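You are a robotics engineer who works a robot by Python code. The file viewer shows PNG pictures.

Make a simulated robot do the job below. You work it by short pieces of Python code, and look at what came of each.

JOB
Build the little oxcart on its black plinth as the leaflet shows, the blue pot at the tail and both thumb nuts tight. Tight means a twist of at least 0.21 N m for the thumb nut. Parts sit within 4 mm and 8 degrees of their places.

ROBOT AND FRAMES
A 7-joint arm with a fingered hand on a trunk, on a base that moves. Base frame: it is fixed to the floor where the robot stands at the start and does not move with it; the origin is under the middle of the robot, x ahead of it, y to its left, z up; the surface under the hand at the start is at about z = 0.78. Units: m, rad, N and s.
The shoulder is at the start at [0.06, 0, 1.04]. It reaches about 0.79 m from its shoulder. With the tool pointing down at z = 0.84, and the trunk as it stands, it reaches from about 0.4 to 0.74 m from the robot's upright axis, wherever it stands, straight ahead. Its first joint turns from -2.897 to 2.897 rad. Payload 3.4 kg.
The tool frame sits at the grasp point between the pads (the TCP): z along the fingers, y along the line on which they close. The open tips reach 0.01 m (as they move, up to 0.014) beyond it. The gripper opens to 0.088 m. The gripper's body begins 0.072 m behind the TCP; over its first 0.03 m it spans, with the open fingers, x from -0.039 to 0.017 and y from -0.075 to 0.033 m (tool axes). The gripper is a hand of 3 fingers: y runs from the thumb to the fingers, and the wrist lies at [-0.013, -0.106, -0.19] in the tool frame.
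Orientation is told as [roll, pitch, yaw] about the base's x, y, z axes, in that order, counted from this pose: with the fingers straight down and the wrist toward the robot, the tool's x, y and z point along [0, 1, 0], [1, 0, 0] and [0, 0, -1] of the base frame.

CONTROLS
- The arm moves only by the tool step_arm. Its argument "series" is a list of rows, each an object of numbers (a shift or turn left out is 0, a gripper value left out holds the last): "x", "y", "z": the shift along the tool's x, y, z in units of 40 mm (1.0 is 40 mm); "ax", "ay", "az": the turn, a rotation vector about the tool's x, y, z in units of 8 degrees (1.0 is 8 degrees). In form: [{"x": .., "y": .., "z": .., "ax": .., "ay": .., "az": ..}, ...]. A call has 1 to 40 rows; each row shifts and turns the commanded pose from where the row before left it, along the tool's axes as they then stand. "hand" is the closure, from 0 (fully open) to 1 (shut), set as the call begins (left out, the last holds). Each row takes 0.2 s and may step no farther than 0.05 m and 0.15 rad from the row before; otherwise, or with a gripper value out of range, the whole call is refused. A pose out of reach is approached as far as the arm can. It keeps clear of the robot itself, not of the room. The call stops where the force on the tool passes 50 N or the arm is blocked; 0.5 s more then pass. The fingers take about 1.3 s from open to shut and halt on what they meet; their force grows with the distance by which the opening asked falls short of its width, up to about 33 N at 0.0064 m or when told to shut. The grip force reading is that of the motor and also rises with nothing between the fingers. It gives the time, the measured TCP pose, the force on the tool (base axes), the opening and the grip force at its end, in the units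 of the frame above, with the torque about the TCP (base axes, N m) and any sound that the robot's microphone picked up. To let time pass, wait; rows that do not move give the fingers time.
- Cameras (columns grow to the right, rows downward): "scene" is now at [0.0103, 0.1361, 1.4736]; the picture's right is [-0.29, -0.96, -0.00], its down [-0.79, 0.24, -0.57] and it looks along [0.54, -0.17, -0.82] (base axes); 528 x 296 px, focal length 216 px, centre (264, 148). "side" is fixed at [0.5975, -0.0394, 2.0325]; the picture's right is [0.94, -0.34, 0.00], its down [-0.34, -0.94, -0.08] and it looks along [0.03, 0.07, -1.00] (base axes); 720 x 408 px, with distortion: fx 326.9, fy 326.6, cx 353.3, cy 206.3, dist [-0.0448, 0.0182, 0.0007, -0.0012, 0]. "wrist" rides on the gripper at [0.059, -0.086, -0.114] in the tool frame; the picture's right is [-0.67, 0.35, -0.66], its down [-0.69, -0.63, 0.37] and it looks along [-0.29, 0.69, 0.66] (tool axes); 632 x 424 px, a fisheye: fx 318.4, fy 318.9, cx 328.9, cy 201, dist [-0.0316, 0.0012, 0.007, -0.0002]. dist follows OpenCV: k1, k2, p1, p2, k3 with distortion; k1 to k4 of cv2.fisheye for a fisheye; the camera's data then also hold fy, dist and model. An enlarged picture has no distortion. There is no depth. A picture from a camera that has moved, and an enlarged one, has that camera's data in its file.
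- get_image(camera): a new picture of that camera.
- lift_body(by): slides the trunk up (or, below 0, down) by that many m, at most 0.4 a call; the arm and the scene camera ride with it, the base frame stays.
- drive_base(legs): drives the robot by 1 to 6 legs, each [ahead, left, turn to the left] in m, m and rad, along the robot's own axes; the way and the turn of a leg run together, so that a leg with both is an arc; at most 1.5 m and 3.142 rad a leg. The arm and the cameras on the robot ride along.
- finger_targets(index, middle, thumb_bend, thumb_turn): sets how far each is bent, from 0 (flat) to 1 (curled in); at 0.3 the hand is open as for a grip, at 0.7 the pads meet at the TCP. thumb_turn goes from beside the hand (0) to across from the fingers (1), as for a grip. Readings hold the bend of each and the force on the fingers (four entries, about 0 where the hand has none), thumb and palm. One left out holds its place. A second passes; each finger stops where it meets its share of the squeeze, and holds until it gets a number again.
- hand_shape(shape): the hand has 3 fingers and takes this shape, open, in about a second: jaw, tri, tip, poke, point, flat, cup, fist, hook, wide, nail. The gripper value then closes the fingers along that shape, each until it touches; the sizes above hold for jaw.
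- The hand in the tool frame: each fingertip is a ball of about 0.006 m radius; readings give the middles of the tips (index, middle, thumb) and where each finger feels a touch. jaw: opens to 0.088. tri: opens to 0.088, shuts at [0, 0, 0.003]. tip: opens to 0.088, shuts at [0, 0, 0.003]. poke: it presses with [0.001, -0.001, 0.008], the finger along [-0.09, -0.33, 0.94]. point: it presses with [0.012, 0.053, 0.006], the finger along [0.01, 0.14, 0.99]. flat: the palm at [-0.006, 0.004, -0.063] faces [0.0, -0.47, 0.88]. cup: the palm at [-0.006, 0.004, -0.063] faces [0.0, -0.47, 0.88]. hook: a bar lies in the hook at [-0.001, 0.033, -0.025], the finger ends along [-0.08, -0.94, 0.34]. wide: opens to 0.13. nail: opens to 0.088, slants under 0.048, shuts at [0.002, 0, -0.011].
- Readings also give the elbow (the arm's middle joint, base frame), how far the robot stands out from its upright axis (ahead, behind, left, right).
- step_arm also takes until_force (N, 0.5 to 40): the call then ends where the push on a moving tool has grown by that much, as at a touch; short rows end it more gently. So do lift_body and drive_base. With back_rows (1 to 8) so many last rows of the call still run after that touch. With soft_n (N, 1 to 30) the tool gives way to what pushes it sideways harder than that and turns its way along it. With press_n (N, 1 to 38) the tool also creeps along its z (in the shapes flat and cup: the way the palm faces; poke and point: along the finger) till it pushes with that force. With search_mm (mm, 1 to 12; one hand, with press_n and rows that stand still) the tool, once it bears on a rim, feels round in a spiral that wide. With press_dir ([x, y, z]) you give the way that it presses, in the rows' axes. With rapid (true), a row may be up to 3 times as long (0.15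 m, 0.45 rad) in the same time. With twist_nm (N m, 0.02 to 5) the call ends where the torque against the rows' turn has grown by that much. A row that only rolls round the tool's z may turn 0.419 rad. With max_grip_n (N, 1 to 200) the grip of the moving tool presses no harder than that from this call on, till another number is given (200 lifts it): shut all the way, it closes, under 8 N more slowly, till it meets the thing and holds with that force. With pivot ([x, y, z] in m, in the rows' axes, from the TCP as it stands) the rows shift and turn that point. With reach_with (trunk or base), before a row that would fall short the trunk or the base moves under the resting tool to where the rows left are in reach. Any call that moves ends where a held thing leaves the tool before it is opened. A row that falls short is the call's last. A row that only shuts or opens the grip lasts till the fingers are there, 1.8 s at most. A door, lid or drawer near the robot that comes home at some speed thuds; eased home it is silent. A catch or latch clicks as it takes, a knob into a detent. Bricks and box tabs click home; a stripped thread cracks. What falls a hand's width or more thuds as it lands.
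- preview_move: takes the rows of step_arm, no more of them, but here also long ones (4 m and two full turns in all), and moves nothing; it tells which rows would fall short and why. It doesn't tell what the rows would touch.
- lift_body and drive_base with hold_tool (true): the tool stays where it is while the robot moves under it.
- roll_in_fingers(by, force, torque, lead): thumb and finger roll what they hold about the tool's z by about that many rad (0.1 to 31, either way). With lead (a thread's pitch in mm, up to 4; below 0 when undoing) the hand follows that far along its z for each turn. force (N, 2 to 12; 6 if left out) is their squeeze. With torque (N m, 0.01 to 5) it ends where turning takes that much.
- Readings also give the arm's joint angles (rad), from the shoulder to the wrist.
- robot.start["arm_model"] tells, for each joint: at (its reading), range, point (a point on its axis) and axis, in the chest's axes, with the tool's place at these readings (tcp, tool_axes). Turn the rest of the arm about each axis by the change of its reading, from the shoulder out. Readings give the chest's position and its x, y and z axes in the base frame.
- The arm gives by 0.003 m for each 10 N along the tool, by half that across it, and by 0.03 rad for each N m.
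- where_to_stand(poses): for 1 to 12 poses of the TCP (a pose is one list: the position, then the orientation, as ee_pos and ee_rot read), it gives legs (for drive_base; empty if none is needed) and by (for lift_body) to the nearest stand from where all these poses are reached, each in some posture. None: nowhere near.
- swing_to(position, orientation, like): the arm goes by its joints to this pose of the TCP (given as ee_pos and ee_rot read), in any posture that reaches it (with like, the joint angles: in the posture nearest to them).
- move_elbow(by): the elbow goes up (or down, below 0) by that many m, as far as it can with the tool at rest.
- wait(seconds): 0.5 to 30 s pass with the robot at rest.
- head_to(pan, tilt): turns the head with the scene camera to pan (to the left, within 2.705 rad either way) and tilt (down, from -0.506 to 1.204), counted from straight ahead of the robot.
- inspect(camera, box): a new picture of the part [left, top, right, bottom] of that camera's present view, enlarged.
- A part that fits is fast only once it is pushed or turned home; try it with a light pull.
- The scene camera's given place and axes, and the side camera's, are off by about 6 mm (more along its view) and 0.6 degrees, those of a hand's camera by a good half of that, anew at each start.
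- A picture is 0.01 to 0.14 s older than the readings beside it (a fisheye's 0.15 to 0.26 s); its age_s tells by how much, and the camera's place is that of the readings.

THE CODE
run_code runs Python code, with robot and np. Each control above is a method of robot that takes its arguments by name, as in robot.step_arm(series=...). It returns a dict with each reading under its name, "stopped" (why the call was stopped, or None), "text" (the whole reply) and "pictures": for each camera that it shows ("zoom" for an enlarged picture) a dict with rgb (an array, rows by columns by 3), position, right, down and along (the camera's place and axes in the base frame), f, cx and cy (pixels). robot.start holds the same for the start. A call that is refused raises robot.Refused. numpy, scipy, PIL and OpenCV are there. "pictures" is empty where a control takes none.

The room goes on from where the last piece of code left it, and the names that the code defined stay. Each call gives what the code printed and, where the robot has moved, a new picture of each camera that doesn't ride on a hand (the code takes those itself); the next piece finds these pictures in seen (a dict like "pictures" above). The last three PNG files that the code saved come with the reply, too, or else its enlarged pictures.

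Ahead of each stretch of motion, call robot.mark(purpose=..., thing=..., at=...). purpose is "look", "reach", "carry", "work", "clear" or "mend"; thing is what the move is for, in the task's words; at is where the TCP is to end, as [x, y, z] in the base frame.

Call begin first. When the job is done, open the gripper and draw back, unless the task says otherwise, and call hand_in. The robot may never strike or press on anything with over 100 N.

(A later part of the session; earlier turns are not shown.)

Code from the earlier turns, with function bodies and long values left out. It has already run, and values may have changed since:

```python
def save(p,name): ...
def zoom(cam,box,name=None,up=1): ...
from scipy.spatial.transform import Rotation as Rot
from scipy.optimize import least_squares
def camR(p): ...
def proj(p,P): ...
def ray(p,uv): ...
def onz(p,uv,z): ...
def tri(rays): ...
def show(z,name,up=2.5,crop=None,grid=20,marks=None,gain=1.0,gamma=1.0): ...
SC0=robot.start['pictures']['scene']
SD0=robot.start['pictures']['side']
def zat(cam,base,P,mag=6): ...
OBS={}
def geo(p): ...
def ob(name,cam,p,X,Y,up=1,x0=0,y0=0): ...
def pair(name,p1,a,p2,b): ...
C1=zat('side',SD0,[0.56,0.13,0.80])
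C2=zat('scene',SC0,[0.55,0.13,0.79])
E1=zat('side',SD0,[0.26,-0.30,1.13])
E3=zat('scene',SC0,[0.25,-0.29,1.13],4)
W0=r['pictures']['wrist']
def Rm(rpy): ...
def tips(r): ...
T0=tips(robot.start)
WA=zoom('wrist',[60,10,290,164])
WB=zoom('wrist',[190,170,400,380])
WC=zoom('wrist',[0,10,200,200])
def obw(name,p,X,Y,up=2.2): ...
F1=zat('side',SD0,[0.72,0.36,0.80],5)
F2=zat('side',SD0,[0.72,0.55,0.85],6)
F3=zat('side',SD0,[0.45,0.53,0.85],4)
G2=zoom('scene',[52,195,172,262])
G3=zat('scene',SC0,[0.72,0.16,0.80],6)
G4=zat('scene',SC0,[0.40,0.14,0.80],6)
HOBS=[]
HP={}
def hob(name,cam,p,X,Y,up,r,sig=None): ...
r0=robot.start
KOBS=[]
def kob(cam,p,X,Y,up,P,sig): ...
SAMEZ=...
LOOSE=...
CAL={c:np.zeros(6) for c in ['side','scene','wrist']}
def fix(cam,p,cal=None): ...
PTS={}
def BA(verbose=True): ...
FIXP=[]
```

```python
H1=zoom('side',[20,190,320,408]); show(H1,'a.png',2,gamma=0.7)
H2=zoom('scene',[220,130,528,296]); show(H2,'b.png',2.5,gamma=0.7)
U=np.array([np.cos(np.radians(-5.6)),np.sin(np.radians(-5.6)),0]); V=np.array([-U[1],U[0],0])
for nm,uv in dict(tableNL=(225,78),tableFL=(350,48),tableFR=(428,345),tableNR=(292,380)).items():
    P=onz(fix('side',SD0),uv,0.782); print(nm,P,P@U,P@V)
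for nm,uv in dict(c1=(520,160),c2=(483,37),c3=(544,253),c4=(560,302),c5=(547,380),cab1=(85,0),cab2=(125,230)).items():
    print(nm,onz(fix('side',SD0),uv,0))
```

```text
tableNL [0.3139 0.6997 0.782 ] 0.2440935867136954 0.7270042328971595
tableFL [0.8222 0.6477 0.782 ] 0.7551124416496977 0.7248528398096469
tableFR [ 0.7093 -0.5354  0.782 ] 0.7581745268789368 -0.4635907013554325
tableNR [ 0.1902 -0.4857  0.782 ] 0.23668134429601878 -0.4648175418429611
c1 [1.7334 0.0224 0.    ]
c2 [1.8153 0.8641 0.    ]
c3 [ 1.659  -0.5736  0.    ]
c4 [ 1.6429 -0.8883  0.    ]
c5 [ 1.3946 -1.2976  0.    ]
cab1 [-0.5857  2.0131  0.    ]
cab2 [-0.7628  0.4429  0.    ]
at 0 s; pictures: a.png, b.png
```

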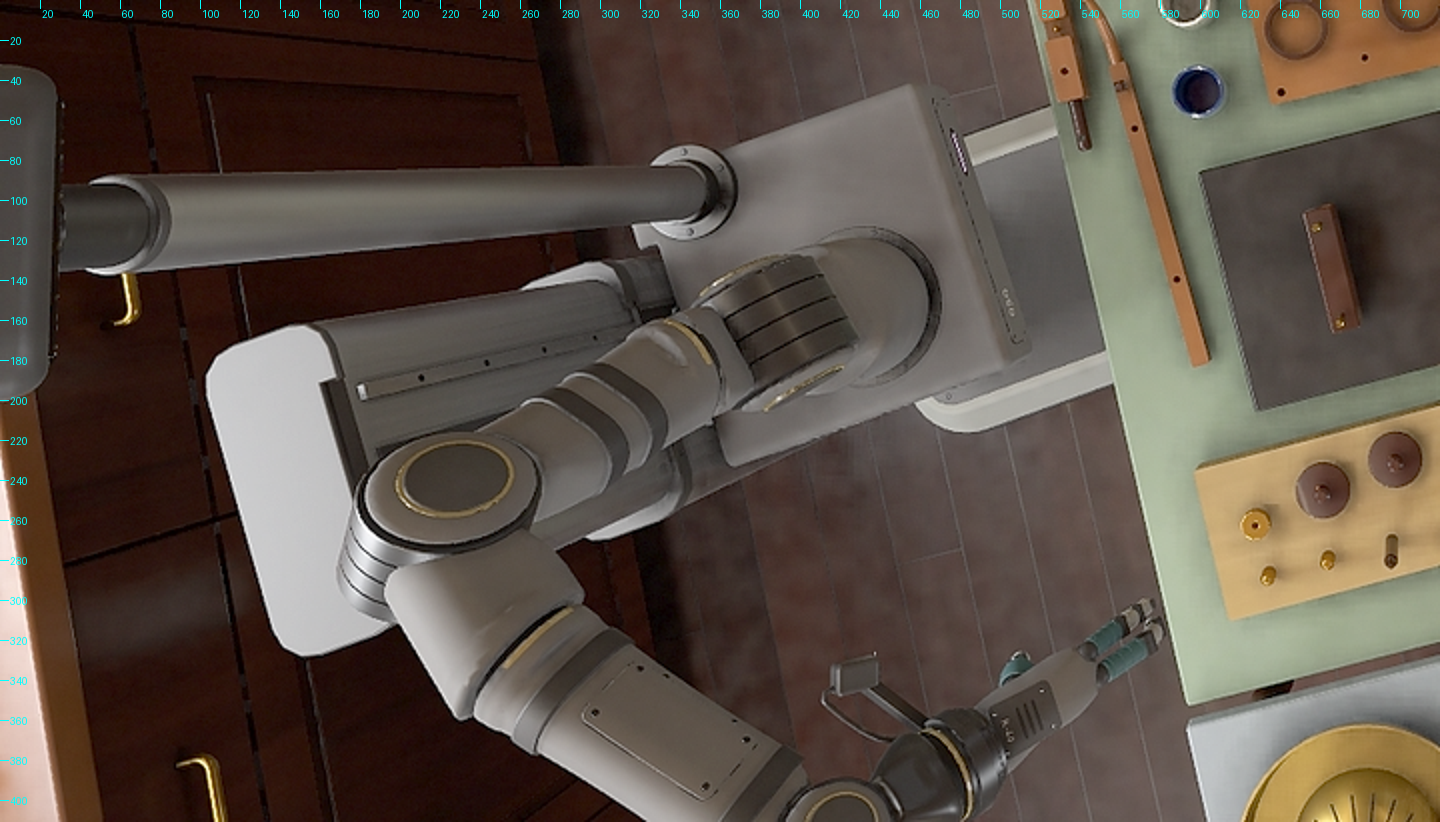

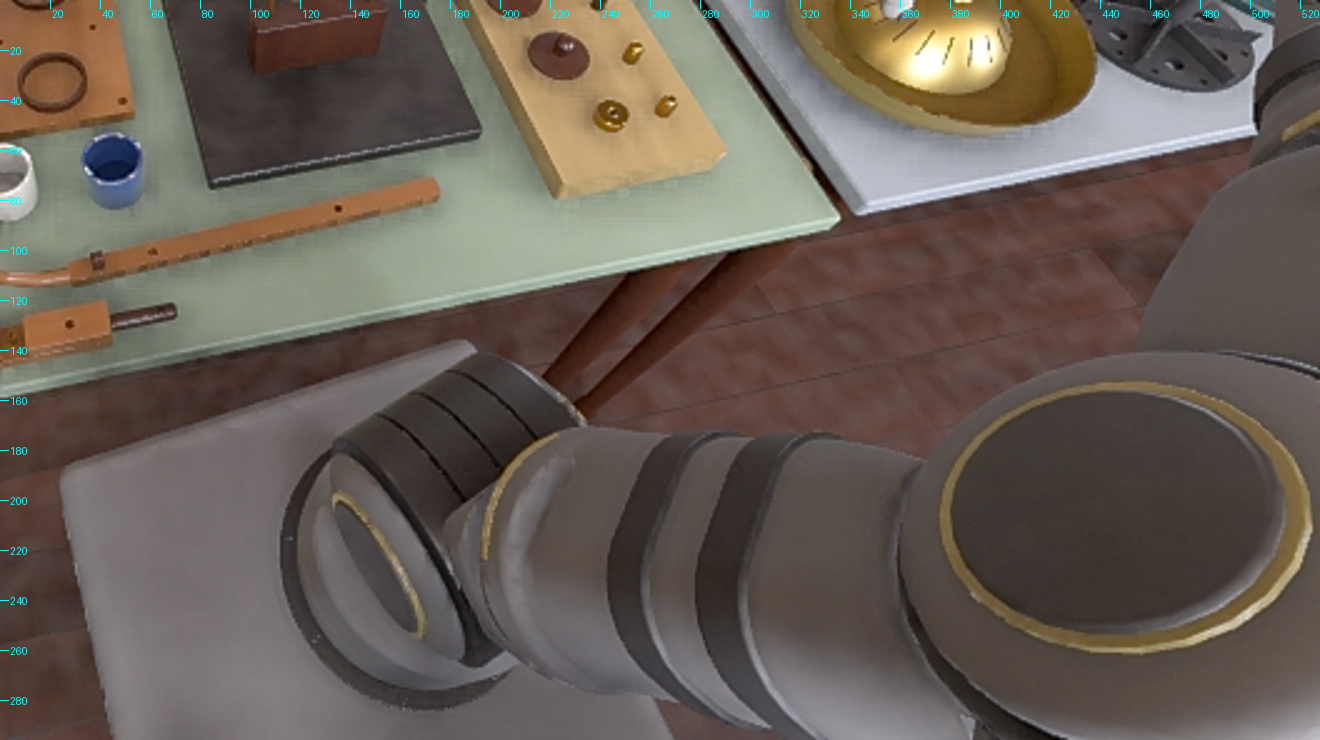

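```python
def T2(p1,a,p2,b,c1='side',c2='scene',u1=2,u2=2.5):
    return tri([ray(fix(c1,p1),np.array(a)/u1),ray(fix(c2,p2),np.array(b)/u2)])
print(T2(H1,(920,87),H2,(62,468)),T2(H1,(1003,360),H2,(472,340)))
for uv in [(945,88),(1030,350)]:
    for z in [0.80,0.75,0.7,0.65]: print(onz(fix('side',H1),np.array(uv)/2,z))
AM=robot.start['arm_model']
q0=np.array(AM['at']); APT=np.array(AM['point']); AAX=np.array(AM['axis']); AAX/=np.linalg.norm(AAX,axis=1)[:,None]
QR=np.array(AM['range']); TCP0=np.array(AM['tcp']); TR0=np.array(AM['tool_axes']).T
def fk(q):
    R=np.eye(3); t=np.zeros(3); pts=[]; ax=[]
    for i in range(7):
        p=R@APT[i]+t; a=R@AAX[i]; pts.append(p); ax.append(a)
        Ri=Rot.from_rotvec(a*(q[i]-q0[i])).as_matrix()
        R=Ri@R; t=Ri@(t-p)+p
    return R@TCP0+t,R@TR0,np.array(pts),np.array(ax)
print(np.linalg.norm(APT[3]-APT[1]),np.linalg.norm(APT[5]-APT[3]), (APT[5]-TCP0)@TR0,(APT[6]-TCP0)@TR0)
print(fk(np.zeros(7))[2])
d=np.radians
for nm,poses in dict(
 axle=[[0.2935,0.1987,0.79,0,0,d(-5.8)],[0.2935,0.1987,0.95,0,0,d(-5.8)]],
 axleplace=[[0.482,-0.12,0.87,0,0,d(-5.6)],[0.482,-0.12,0.95,0,0,d(-5.6)]],
 pole=[[0.33,0.0,0.79,0,0,d(-3)]], poleplace=[[0.565,-0.128,0.885,0,0,d(-95.6)]],
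 poleplace2=[[0.565,-0.128,0.885,0,0,d(84.4)]],
 yoke=[[0.676,0.288,0.79,d(-25),0,d(-5.6)]],yokeplace=[[0.685,-0.14,0.9,0,0,d(-5.6)]],
 nutN=[[0.327,-0.33,0.82,0,0,0]], pinN=[[0.322,-0.382,0.82,0,0,0]]).items():
    r=robot.where_to_stand(poses=poses); print(nm,r['text'])
```

```text
(array([0.1705, 0.1773, 0.8744]), [np.float64(0.0016422889040113393), np.float64(0.0016422889040113237)]) (array([ 0.167, -0.097,  0.885]), [np.float64(0.002656638334653805), np.float64(0.00265663833465382)])
[0.1664 0.18   0.8   ]
[0.1489 0.1889 0.75  ]
[0.1314 0.1979 0.7   ]
[0.1139 0.2068 0.65  ]
[ 0.1652 -0.0986  0.8   ]
[ 0.1477 -0.101   0.75  ]
[ 0.1301 -0.1034  0.7   ]
[ 0.1126 -0.1059  0.65  ]
0.26264887207067916 0.3125164155688466 [-0.0127 -0.1059 -0.1898] [-0.0127 -0.0637 -0.1338]
[[ 0.0608 -0.0001 -0.1532]
 [ 0.061  -0.0001  0.0003]
 [ 0.0611 -0.0001  0.0784]
 [ 0.0955 -0.0002  0.2607]
 [ 0.0614 -0.0001  0.3602]
 [ 0.0615 -0.0002  0.5713]
 [ 0.0616 -0.0002  0.6414]]
axle legs: []
by: 0.0
axleplace legs: []
by: 0.0
pole legs: [[-0.075, 0.0, 0.0]]
by: 0.0
poleplace legs: [[0.075, 0.0, 0.0]]
by: 0.0
poleplace2 legs: [[0.075, -0.075, 0.0]]
by: 0.0
yoke legs: [[0.075, 0.3, 0.0]]
by: 0.0
yokeplace legs: [[0.075, -0.075, 0.0]]
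by: 0.0
nutN legs: []
by: 0.0
pinN legs: []
by: 0.0
at 0 s; pictures: scene, side
```

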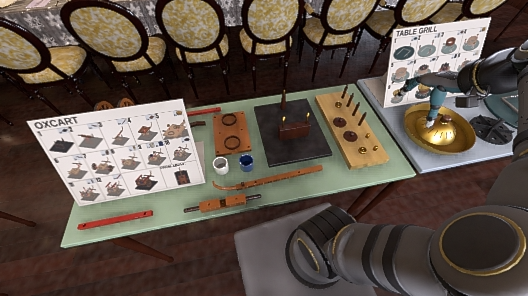

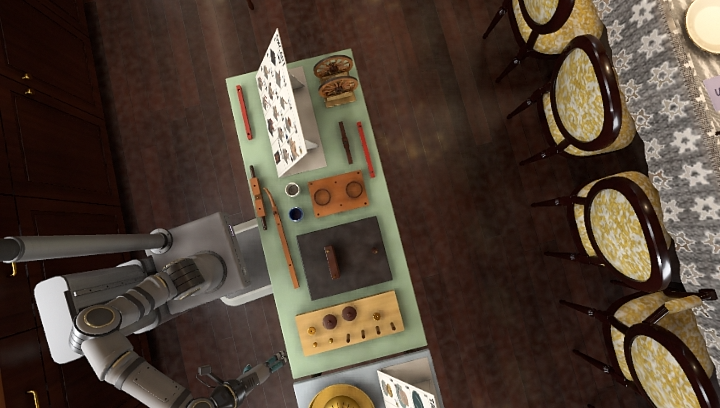

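```python
from scipy.spatial.transform import Slerp
from scipy.interpolate import PchipInterpolator
R0=Rm([0,0,0])
def rpy(R): return Rot.from_matrix(R@R0.T).as_euler('xyz')
def RY(yaw,roll=0,pitch=0): return Rm([d(roll),d(pitch),d(yaw)])
def rows_from(poses,p,R):
    rows=[]
    for p2,R2 in poses:
        s=R.T@(p2-p)/0.04; w=Rot.from_matrix(R.T@R2).as_rotvec()/d(8)
        rows.append(dict(x=float(s[0]),y=float(s[1]),z=float(s[2]),ax=float(w[0]),ay=float(w[1]),az=float(w[2])))
        p,R=p2,R2
    return rows
def path(p,R,wps,v=0.04,w=0.12,blend=0.04,ease=True,vend=0.012):
    # poses along waypoints with rounded corners, eased at both ends
    P=[np.array(p,float)]+[np.array(a,float) for a,b in wps]; Rs=[R]
    for a,b in wps: Rs.append(Rs[-1] if b is None else b)
    L=[max(np.linalg.norm(P[i+1]-P[i]),Rot.from_matrix(Rs[i].T@Rs[i+1]).magnitude()*v/w,1e-6) for i in range(len(P)-1)]
    S=np.r_[0,np.cumsum(L)]; n=600; s=np.linspace(0,S[-1],n)
    X=np.array([np.interp(s,S,[q[k] for q in P]) for k in range(3)]).T
    Q=Slerp(S,Rot.from_matrix(Rs))(np.clip(s,0,S[-1])).as_quat()
    for i in range(1,n):
        if Q[i]@Q[i-1]<0: Q[i]*=-1
    XQ=np.c_[X,Q]; k=int(min(blend/S[-1]*n,n//3))
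    if k>1 and len(wps)>1:
        out=XQ.copy()
        for i in range(n):
            kk=min(k,i,n-1-i); out[i]=XQ[i-kk:i+kk+1].mean(0)
        XQ=out
    ts=[0.]
    while ts[-1]<S[-1]:
        t=ts[-1]; st=v
        if ease: st=min(v,vend+0.7*t,vend+0.4*(S[-1]-t))
        ts.append(t+st)
    ts=np.array(ts[1:])*S[-1]/ts[-1]
    out=[]
    for t in ts:
        y=np.array([np.interp(t,s,XQ[:,k]) for k in range(7)])
        out.append((y[:3],Rot.from_quat(y[3:]).as_matrix()))
    out[-1]=(P[-1],Rs[-1])
    return out
class St: pass
S=St(); S.r=robot.start; S.p=np.array(S.r['ee_pos']); S.R=Rm(S.r['ee_rot'])
def pv(wps):
    r=robot.preview_move(series=rows_from([(np.array(a,float),b) for a,b in wps],S.p,S.R)); print(r['text'].split('\nat ')[0]); return r
r=pv([([0.33,0.0,1.05],RY(-5.8)),([0.2935,0.1987,0.92],RY(-5.8)),([0.2935,0.1987,0.79],RY(-5.8))]); print(r.keys())
r=pv([([0.45,-0.1,1.0],RY(-50)),([0.565,-0.128,0.95],RY(-95.6)),([0.565,-0.128,0.885],RY(-95.6))])
r=pv([([0.45,-0.1,1.0],RY(0)),([0.482,-0.12,0.87],RY(-5.6)),([0.584,0.11,0.9],RY(-5.6)),([0.584,0.11,0.80],RY(-5.6))])
r=pv([([0.45,-0.1,1.0],RY(0)),([0.334,0.07,0.9],RY(-3)),([0.334,0.07,0.79],RY(-3))])
```

```text
would fall short: row 2, 3 (row 2: joint 2, 4 at its end (1 is at the shoulder); short by 0.169 m and 0.0 rad; another posture of the arm reaches the last pose; with reach_with the robot looks for a place from which the rows are in reach)
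fingertips at the last pose, as now bent (base frame): [[0.345, 0.199, 0.788], [0.344, 0.185, 0.787], [0.246, 0.204, 0.789]]
dict_keys(['stopped', 'text', 'would fall short', 'fingertips at the last pose, as now bent (base frame)', 'pictures'])
every row is in reach
fingertips at the last pose, as now bent (base frame): [[0.567, -0.177, 0.883], [0.553, -0.177, 0.882], [0.572, -0.078, 0.884]]
every row is in reach
fingertips at the last pose, as now bent (base frame): [[0.635, 0.11, 0.798], [0.635, 0.096, 0.797], [0.536, 0.115, 0.799]]
would fall short: row 2, 3 (row 2: joint 4 at its end (1 is at the shoulder); short by 0.09 m and 0.035 rad; the last pose is in reach with the trunk moved by -0.25 m; with reach_with the robot looks for a place from which the rows are in reach)
fingertips at the last pose, as now bent (base frame): [[0.385, 0.072, 0.788], [0.385, 0.058, 0.787], [0.286, 0.073, 0.789]]
at 0 s; pictures: scene, side
```

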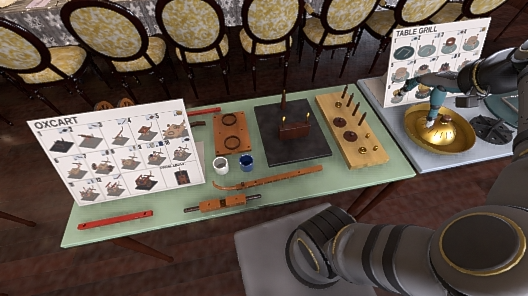

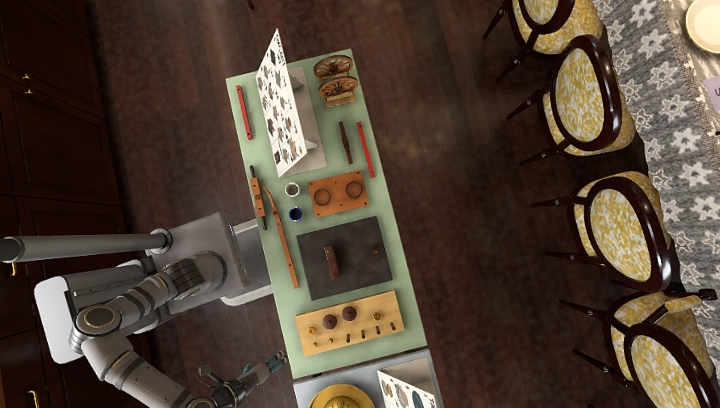

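```python
for q4 in [2.565,2.4,2.2,1.0,0.6,0.3,0.035]:
    q=np.zeros(7); q[3]=q4; t,R,pts,ax=fk(q); print(q4,np.linalg.norm(pts[5]-pts[1]))
WR=np.array([-0.0127,-0.1059,-0.1898])
def uvz(u,v,z): return u*U+v*V+np.array([0,0,z])
def touv(P): return np.array([P@U,P@V,P[2]])
tasks=dict(axle=([0.2935,0.1987,0.79],RY(-5.8)),axle_up=([0.2935,0.1987,0.88],RY(-5.8)),axle_pl=([0.482,-0.12,0.87],RY(-5.6)),
 pole=([0.331,0.03,0.79],RY(-3)),pole_up=([0.331,0.03,0.86],RY(-3)),pole_pl=([0.594,-0.131,0.883],RY(-95.6)),pole_pl_up=([0.594,-0.131,0.93],RY(-95.6)),
 bed=([0.584,0.11,0.804],RY(-6.3)),bed_pl=([0.482,-0.12,0.95],RY(-5.6)),
 nutN=([0.327,-0.33,0.82],RY(0)),nutN45=([0.327,-0.33,0.82],RY(45)),nutNm=([0.327,-0.33,0.82],RY(-60)),nutF=([0.566,-0.361,0.82],RY(0)))
for bx,by in [(0,-0.2),(0,-0.17),(-0.02,-0.15),(-0.03,-0.12),(-0.1,0),(-0.08,-0.05)]:
    sh=np.array([bx+0.06,by,1.04])
    print((bx,by),{k:round(float(np.linalg.norm(np.array(p)+R@WR-sh)),3) for k,(p,R) in tasks.items()})
```

```text
2.565 0.23300551144473675
2.4 0.27472975033416774
2.2 0.3231338032308719
1.0 0.5344932351955759
0.6 0.5659595424771464
0.3 0.5749085703971792
0.035 0.5721550618793071
(0, -0.2) {'axle': 0.421, 'axle_up': 0.418, 'axle_pl': 0.325, 'pole': 0.284, 'pole_up': 0.277, 'pole_pl': 0.561, 'pole_pl_up': 0.566, 'bed': 0.521, 'bed_pl': 0.34, 'nutN': 0.217, 'nutN45': 0.295, 'nutNm': 0.21, 'nutF': 0.437}
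(0, -0.17) {'axle': 0.393, 'axle_up': 0.389, 'axle_pl': 0.32, 'pole': 0.261, 'pole_up': 0.254, 'pole_pl': 0.552, 'pole_pl_up': 0.557, 'bed': 0.504, 'bed_pl': 0.334, 'nutN': 0.238, 'nutN45': 0.318, 'nutNm': 0.218, 'nutF': 0.45}
(-0.02, -0.15) {'axle': 0.381, 'axle_up': 0.378, 'axle_pl': 0.337, 'pole': 0.26, 'pole_up': 0.253, 'pole_pl': 0.567, 'pole_pl_up': 0.571, 'bed': 0.51, 'bed_pl': 0.351, 'nutN': 0.266, 'nutN45': 0.346, 'nutNm': 0.244, 'nutF': 0.477}
(-0.03, -0.12) {'axle': 0.359, 'axle_up': 0.355, 'axle_pl': 0.346, 'pole': 0.249, 'pole_up': 0.242, 'pole_pl': 0.571, 'pole_pl_up': 0.575, 'bed': 0.505, 'bed_pl': 0.36, 'nutN': 0.295, 'nutN45': 0.375, 'nutNm': 0.266, 'nutF': 0.5}
(-0.1, 0) {'axle': 0.306, 'axle_up': 0.302, 'axle_pl': 0.433, 'pole': 0.272, 'pole_up': 0.266, 'pole_pl': 0.633, 'pole_pl_up': 0.637, 'bed': 0.531, 'bed_pl': 0.444, 'nutN': 0.432, 'nutN45': 0.513, 'nutNm': 0.391, 'nutF': 0.625}
(-0.08, -0.05) {'axle': 0.328, 'axle_up': 0.323, 'axle_pl': 0.402, 'pole': 0.262, 'pole_up': 0.255, 'pole_pl': 0.613, 'pole_pl_up': 0.617, 'bed': 0.524, 'bed_pl': 0.414, 'nutN': 0.38, 'nutN45': 0.461, 'nutNm': 0.345, 'nutF': 0.58}
at 0 s; pictures: none, as the robot has not moved
```

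```python
K1=zoom('scene',[100,200,260,290]); show(K1,'a.png',2.5,gamma=0.5)
K2=zoom('wrist',[0,200,260,424]); show(K2,'b.png',2,gamma=0.5)
K3=zoom('scene',[330,160,450,228]); show(K3,'c.png',2.5,gamma=0.5)
```

```text
at 0 s; pictures: a.png, b.png, c.png
```

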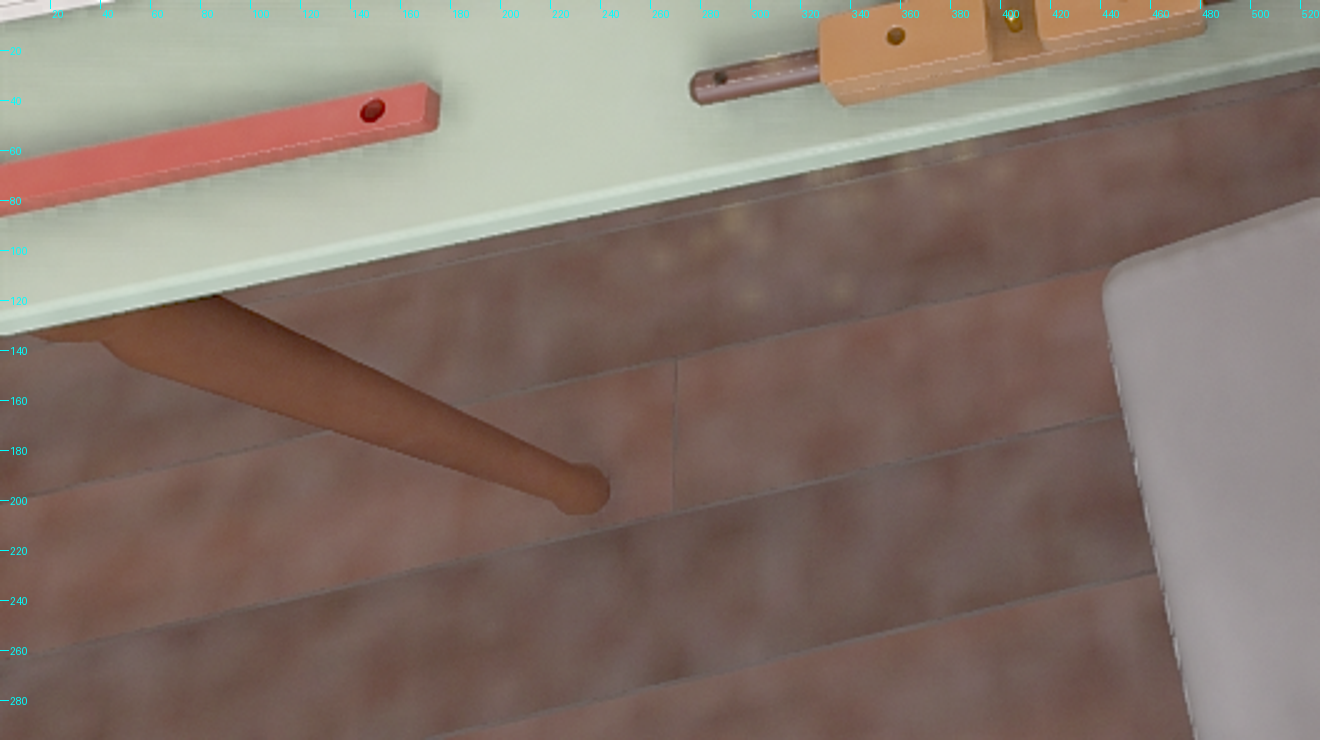

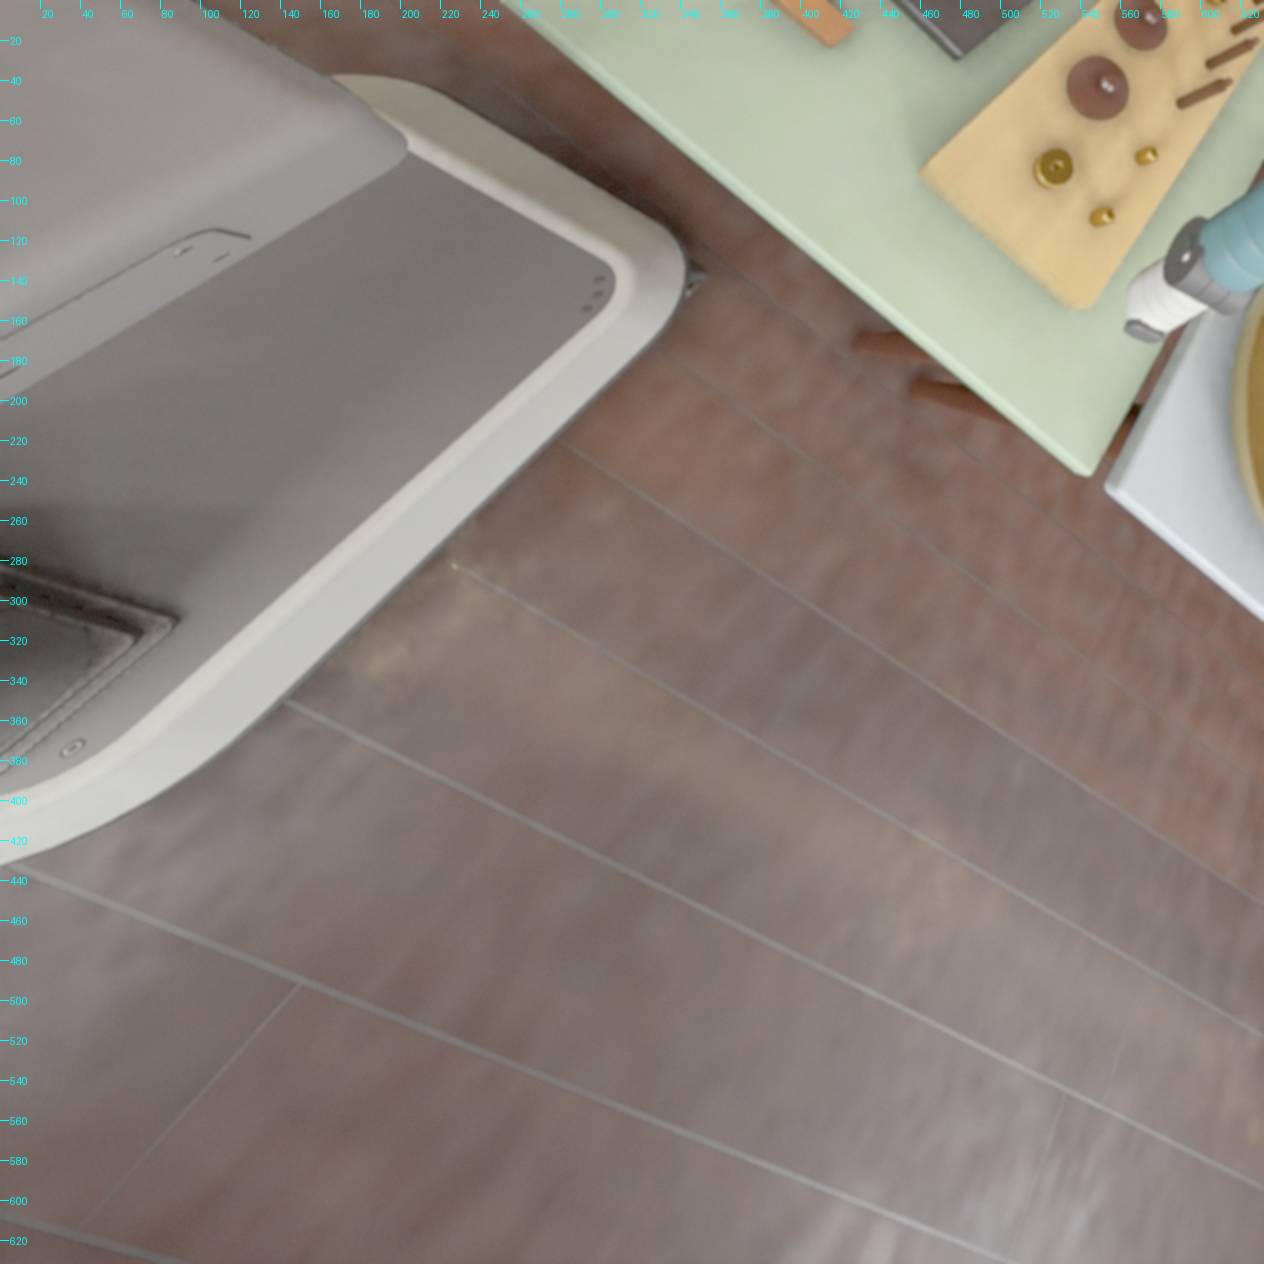

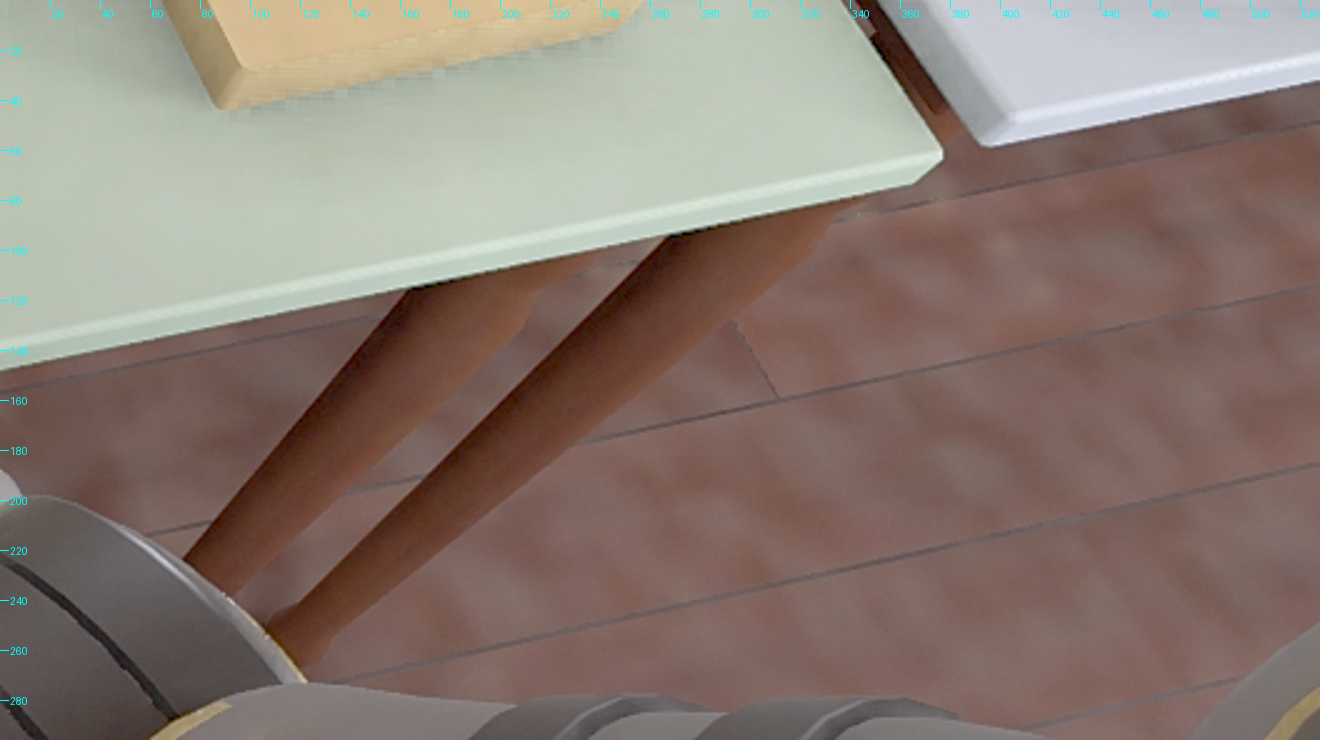

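```python
print('leg NL',touv(onz(fix('scene',K1),np.array([582,490])/2.5,0.015)))
print('leg NR',touv(onz(fix('wrist',K2),np.array([862,342])/2,0.015)),onz(fix('wrist',K2),np.array([862,342])/2,0.015))
print('leg N2',touv(onz(fix('wrist',K2),np.array([920,390])/2,0.015)),touv(onz(fix('scene',K3),np.array([300,635])/2.5,0.015)))
for uv in [(688,275),(650,350),(400,590),(220,750),(440,90),(650,210)]:
    print(uv,[onz(fix('wrist',K2),np.array(uv)/2,z)[:2] for z in (0.05,0.15,0.25)])
for uv in [(965,432),(1110,388),(1055,108),(915,402)]:
    print(uv,[onz(fix('side',H1),np.array(uv)/2,z)[:2] for z in (0.05,0.15,0.25)])
```

```text
leg NL [0.3    0.6764 0.015 ]
leg NR [ 0.2944 -0.4123  0.015 ] [ 0.2528 -0.4391  0.015 ]
leg N2 [ 0.2926 -0.5352  0.015 ] [ 0.2994 -0.5431  0.015 ]
(688, 275) [array([ 0.2157, -0.1885]), array([ 0.211 , -0.1919]), array([ 0.2063, -0.1954])]
(650, 350) [array([ 0.1345, -0.2244]), array([ 0.1366, -0.2249]), array([ 0.1387, -0.2253])]
(400, 590) [array([-0.101 , -0.2224]), array([-0.0791, -0.223 ]), array([-0.0571, -0.2237])]
(220, 750) [array([-0.2102, -0.2137]), array([-0.1791, -0.215 ]), array([-0.1479, -0.2164])]
(440, 90) [array([0.2477, 0.1706]), array([0.2403, 0.1369]), array([0.2329, 0.1032])]
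(650, 210) [array([ 0.2537, -0.0923]), array([ 0.2457, -0.1039]), array([ 0.2378, -0.1155])]
(965, 432) [array([-0.2375, -0.2235]), array([-0.1953, -0.2141]), array([-0.1532, -0.2047])]
(1110, 388) [array([ 0.0045, -0.2358]), array([ 0.0345, -0.2259]), array([ 0.0644, -0.2159])]
(1055, 108) [array([0.0637, 0.2222]), array([0.0906, 0.209 ]), array([0.1175, 0.1958])]
(915, 402) [array([-0.2987, -0.1513]), array([-0.2535, -0.1456]), array([-0.2082, -0.1399])]
at 0 s; pictures: none, as the robot has not moved
```

```python
LOG=[]
def upd(r,quiet=False):
    S.r=r; LOG.append({k:v for k,v in r.items() if k not in('pictures',)})
    if not quiet:
        print('t',r.get('time_s'),'stop',r.get('stopped'),'pos',r['ee_pos'],'rot',np.round(np.degrees(r['ee_rot']),1),'F',r['contact_force'],'T',r['torque'],'gap',r['finger_gap'],'grip',r['grip_force'])
        print('  q',r['joint angles'],'ff',r['finger forces'],'tips',r['fingertips'],'chest',r['chest position'])
        known=('time_s','ee_pos','ee_rot','contact_force','torque','finger_gap','grip_force','shape','bend','finger forces','fingertips','joint angles','elbow','trunk travel','robot x','stands out','chest','head pan','at ')
        for l in r['text'].split('\n'):
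            if not l.startswith(known): print('  >',l)
    return r
def sync():
    S.p=np.array(S.r['ee_pos'],float); S.R=Rm(S.r['ee_rot'])
def go(wps,hand=None,v=0.04,w=0.12,blend=0.04,ease=True,vend=0.012,still=0,check=True,quiet=False,**kw):
    ps=path(S.p,S.R,[(np.array(a,float),b) for a,b in wps],v,w,blend,ease,vend)
    rows=rows_from(ps,S.p,S.R)+[dict(x=0.)]*still
    assert len(rows)<=40,len(rows)
    if check:
        t=robot.preview_move(series=rows)['text']
        if 'every row is in reach' not in t: raise RuntimeError(t)
    if hand is not None: kw['hand']=float(hand)
    r=upd(robot.step_arm(series=rows,**kw),quiet)
    S.p,S.R=ps[-1]
    if r['stopped'] or any(k in kw for k in('press_n','soft_n')): sync()
    return r
def cmd_pos():
    # where the robot thinks its commanded TCP is (from preview; nothing moves)
    tp=np.array(S.r['fingertips']); acc=[]
    for k in range(5):
        dp=np.ones(3)*0.0002*(k-2)
        r=robot.preview_move(series=rows_from([(S.p+dp,S.R)],S.p,S.R))
        acc.append((np.array(r['fingertips at the last pose, as now bent (base frame)'])-tp@S.R.T).mean(0)-dp)
    return np.mean(acc,0)
print('cmd',cmd_pos())
robot.mark(purpose='reach',thing='axle',at=[0.2935,0.1987,0.90])
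r=upd(robot.drive_base(legs=[[-0.10,0,0]])); sync(); print(r['robot x, y, heading'],r['pictures'].keys())
print('cmd',cmd_pos())
```

```text
cmd [ 0.2506 -0.2923  1.1183]
t 1.4 stop None pos [0.1478, -0.2924, 1.1181] rot [0. 0. 0.] F [-0.3, 0.1, -0.9] T [0.01, 0.03, 0.03] gap 0.0878 grip 0.1
  q [-0.206, -0.468, -1.157, 1.777, 0.112, 1.185, -1.014] ff [0.0, 0.0, 0.1, 0.0, 0.0, 0.0] tips [[0.005, 0.0495, 0.0017], [-0.009, 0.0494, 0.0028], [-0.0004, -0.0499, 0.0011]] chest [-0.1017, 0.0, 1.0386]
[-0.0995, 0.0028, -0.0] dict_keys([])
cmd [ 0.1502 -0.2927  1.1182]
at 1 s; pictures: scene, side
```

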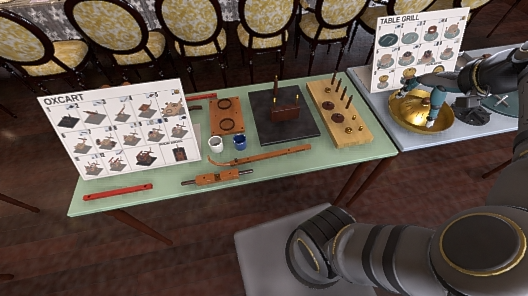

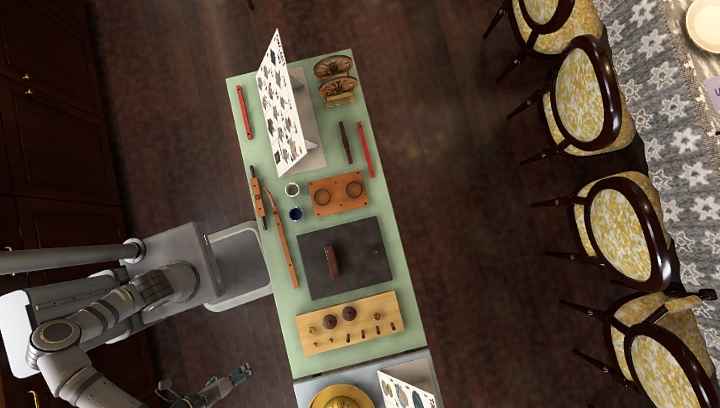

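```python
S.p=cmd_pos(); S.R=RY(0)
r=go([([0.27,-0.10,1.06],RY(0)),([0.29,0.12,0.96],RY(-5.8)),([0.2935,0.19,0.905],RY(-5.8))],hand=0.55,blend=0.08)
print(r['pictures'].keys(), 'cmd',S.p,cmd_pos())
W1=robot.get_image(camera='wrist')['pictures']['wrist']; print(geo(W1)); print((W1['position']-r['ee_pos'])@Rm(r['ee_rot']), (W0['position']-r0['ee_pos'])@Rm(r0['ee_rot']))
print(Rm(r['ee_rot']).T@camR(W1)); print(R0.T@camR(W0))
show(W1,'a.png',2.2,gamma=0.8,marks=proj(fix('wrist',W1),np.vstack([tips(r)]+[PTS[n] for n in PTS])))
```

```text
t 6.0 stop None pos [0.2934, 0.1934, 0.9052] rot [-0.1 -0.1 -5.7] F [0.2, -0.4, -0.1] T [0.04, 0.0, 0.04] gap 0.0402 grip 0.0
  q [1.271, -0.23, 1.913, 2.293, -0.675, 0.379, 1.388] ff [0.1, 0.1, 0.1, 0.0, 0.0, 0.1] tips [[0.0052, 0.0261, 0.0028], [-0.0087, 0.0262, 0.0016], [-0.0007, -0.0268, 0.0016]] chest [-0.1013, 0.0008, 1.0395]
  > joints allow a turn about the tool's z of: [2.967, -0.349]
dict_keys([]) cmd [0.2935 0.19   0.905 ] [0.2936 0.1899 0.9045]
{'position': array([0.2155, 0.2582, 1.0181]), 'right': array([ 0.2772, -0.6999,  0.6582]), 'down': array([-0.6943, -0.6195, -0.3663]), 'along': array([ 0.6641, -0.3555, -0.6577]), 'f': 318.4, 'cx': 328.9, 'cy': 201.0, 'fy': 318.9, 'dist': array([-0.0316,  0.0012,  0.007 , -0.0002]), 'model': 'fisheye', 'age_s': 0.176}
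[ 0.0566 -0.0839 -0.113 ] [ 0.0595 -0.0846 -0.112 ]
[[-0.6694 -0.6853 -0.2867]
 [ 0.3464 -0.6294  0.6956]
 [-0.6572  0.3663  0.6587]]
[[-0.6694 -0.6861 -0.285 ]
 [ 0.3478 -0.6284  0.6958]
 [-0.6565  0.3666  0.6592]]
at 6 s; pictures: scene, side, a.png
```

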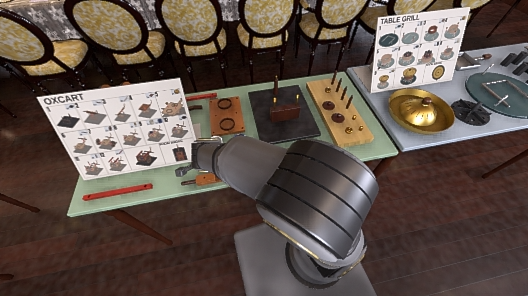

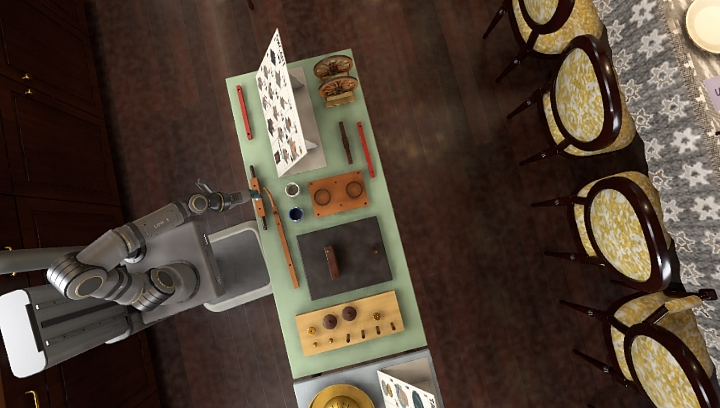

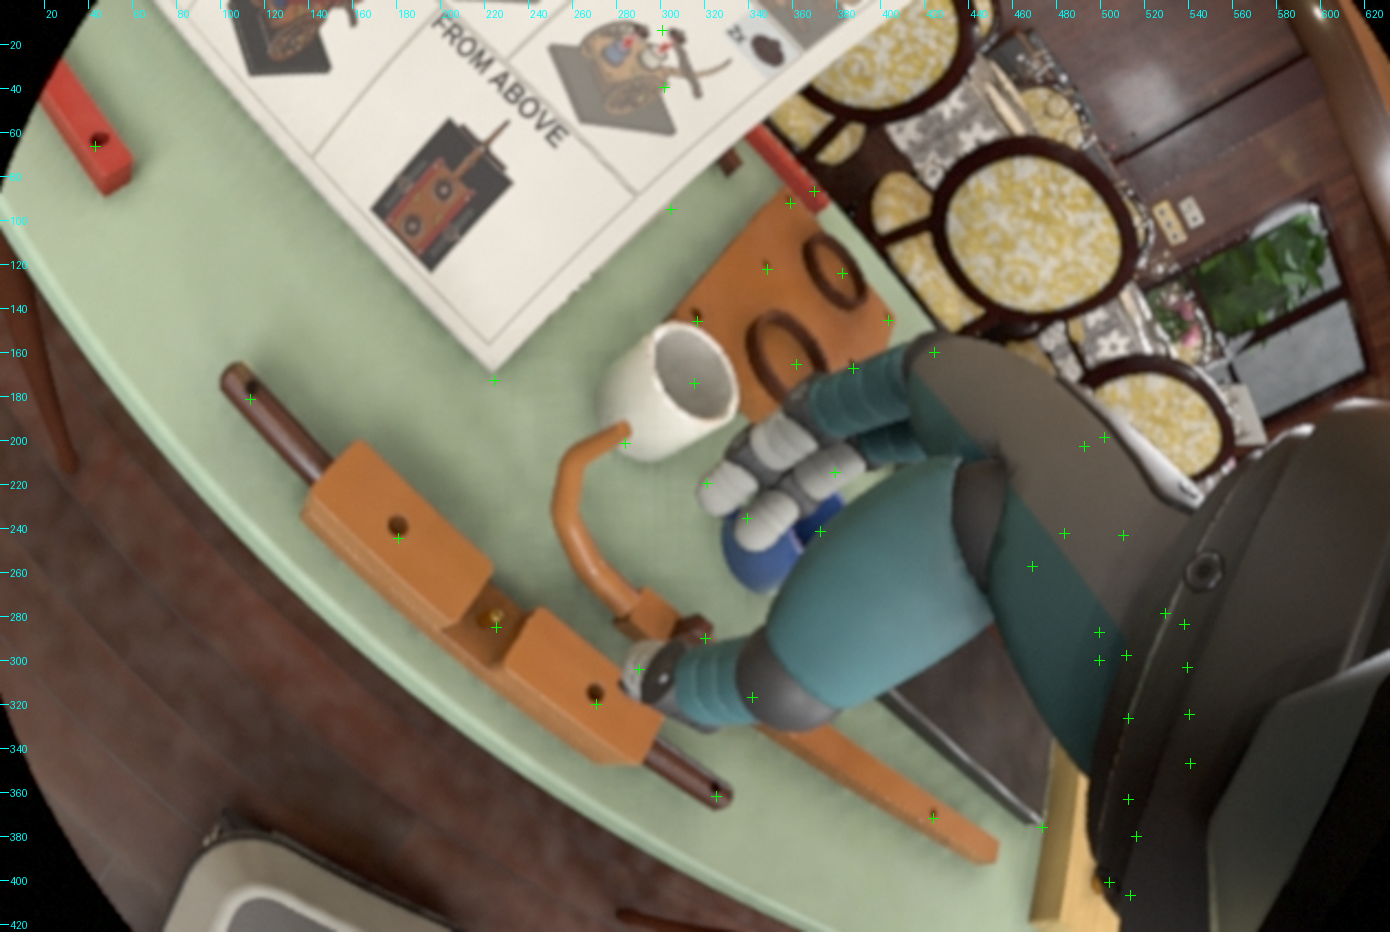

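```python
r1=S.r
WD=zoom('wrist',[90,130,360,400]); show(WD,'a.png',2.2,gamma=0.8)
WE=zoom('wrist',[290,60,430,200]); show(WE,'b.png',2,gamma=0.8)
L1=zat('side',SD0,[0.26,0.20,0.95],6); show(L1,'c.png',2,gamma=0.6,marks=proj(fix('side',L1),np.vstack([tips(r1)]+[r1['ee_pos']+Rm(r1['ee_rot'])@HP[n] for n in HP])))
```

```text
at 6 s; pictures: a.png, b.png, c.png
```

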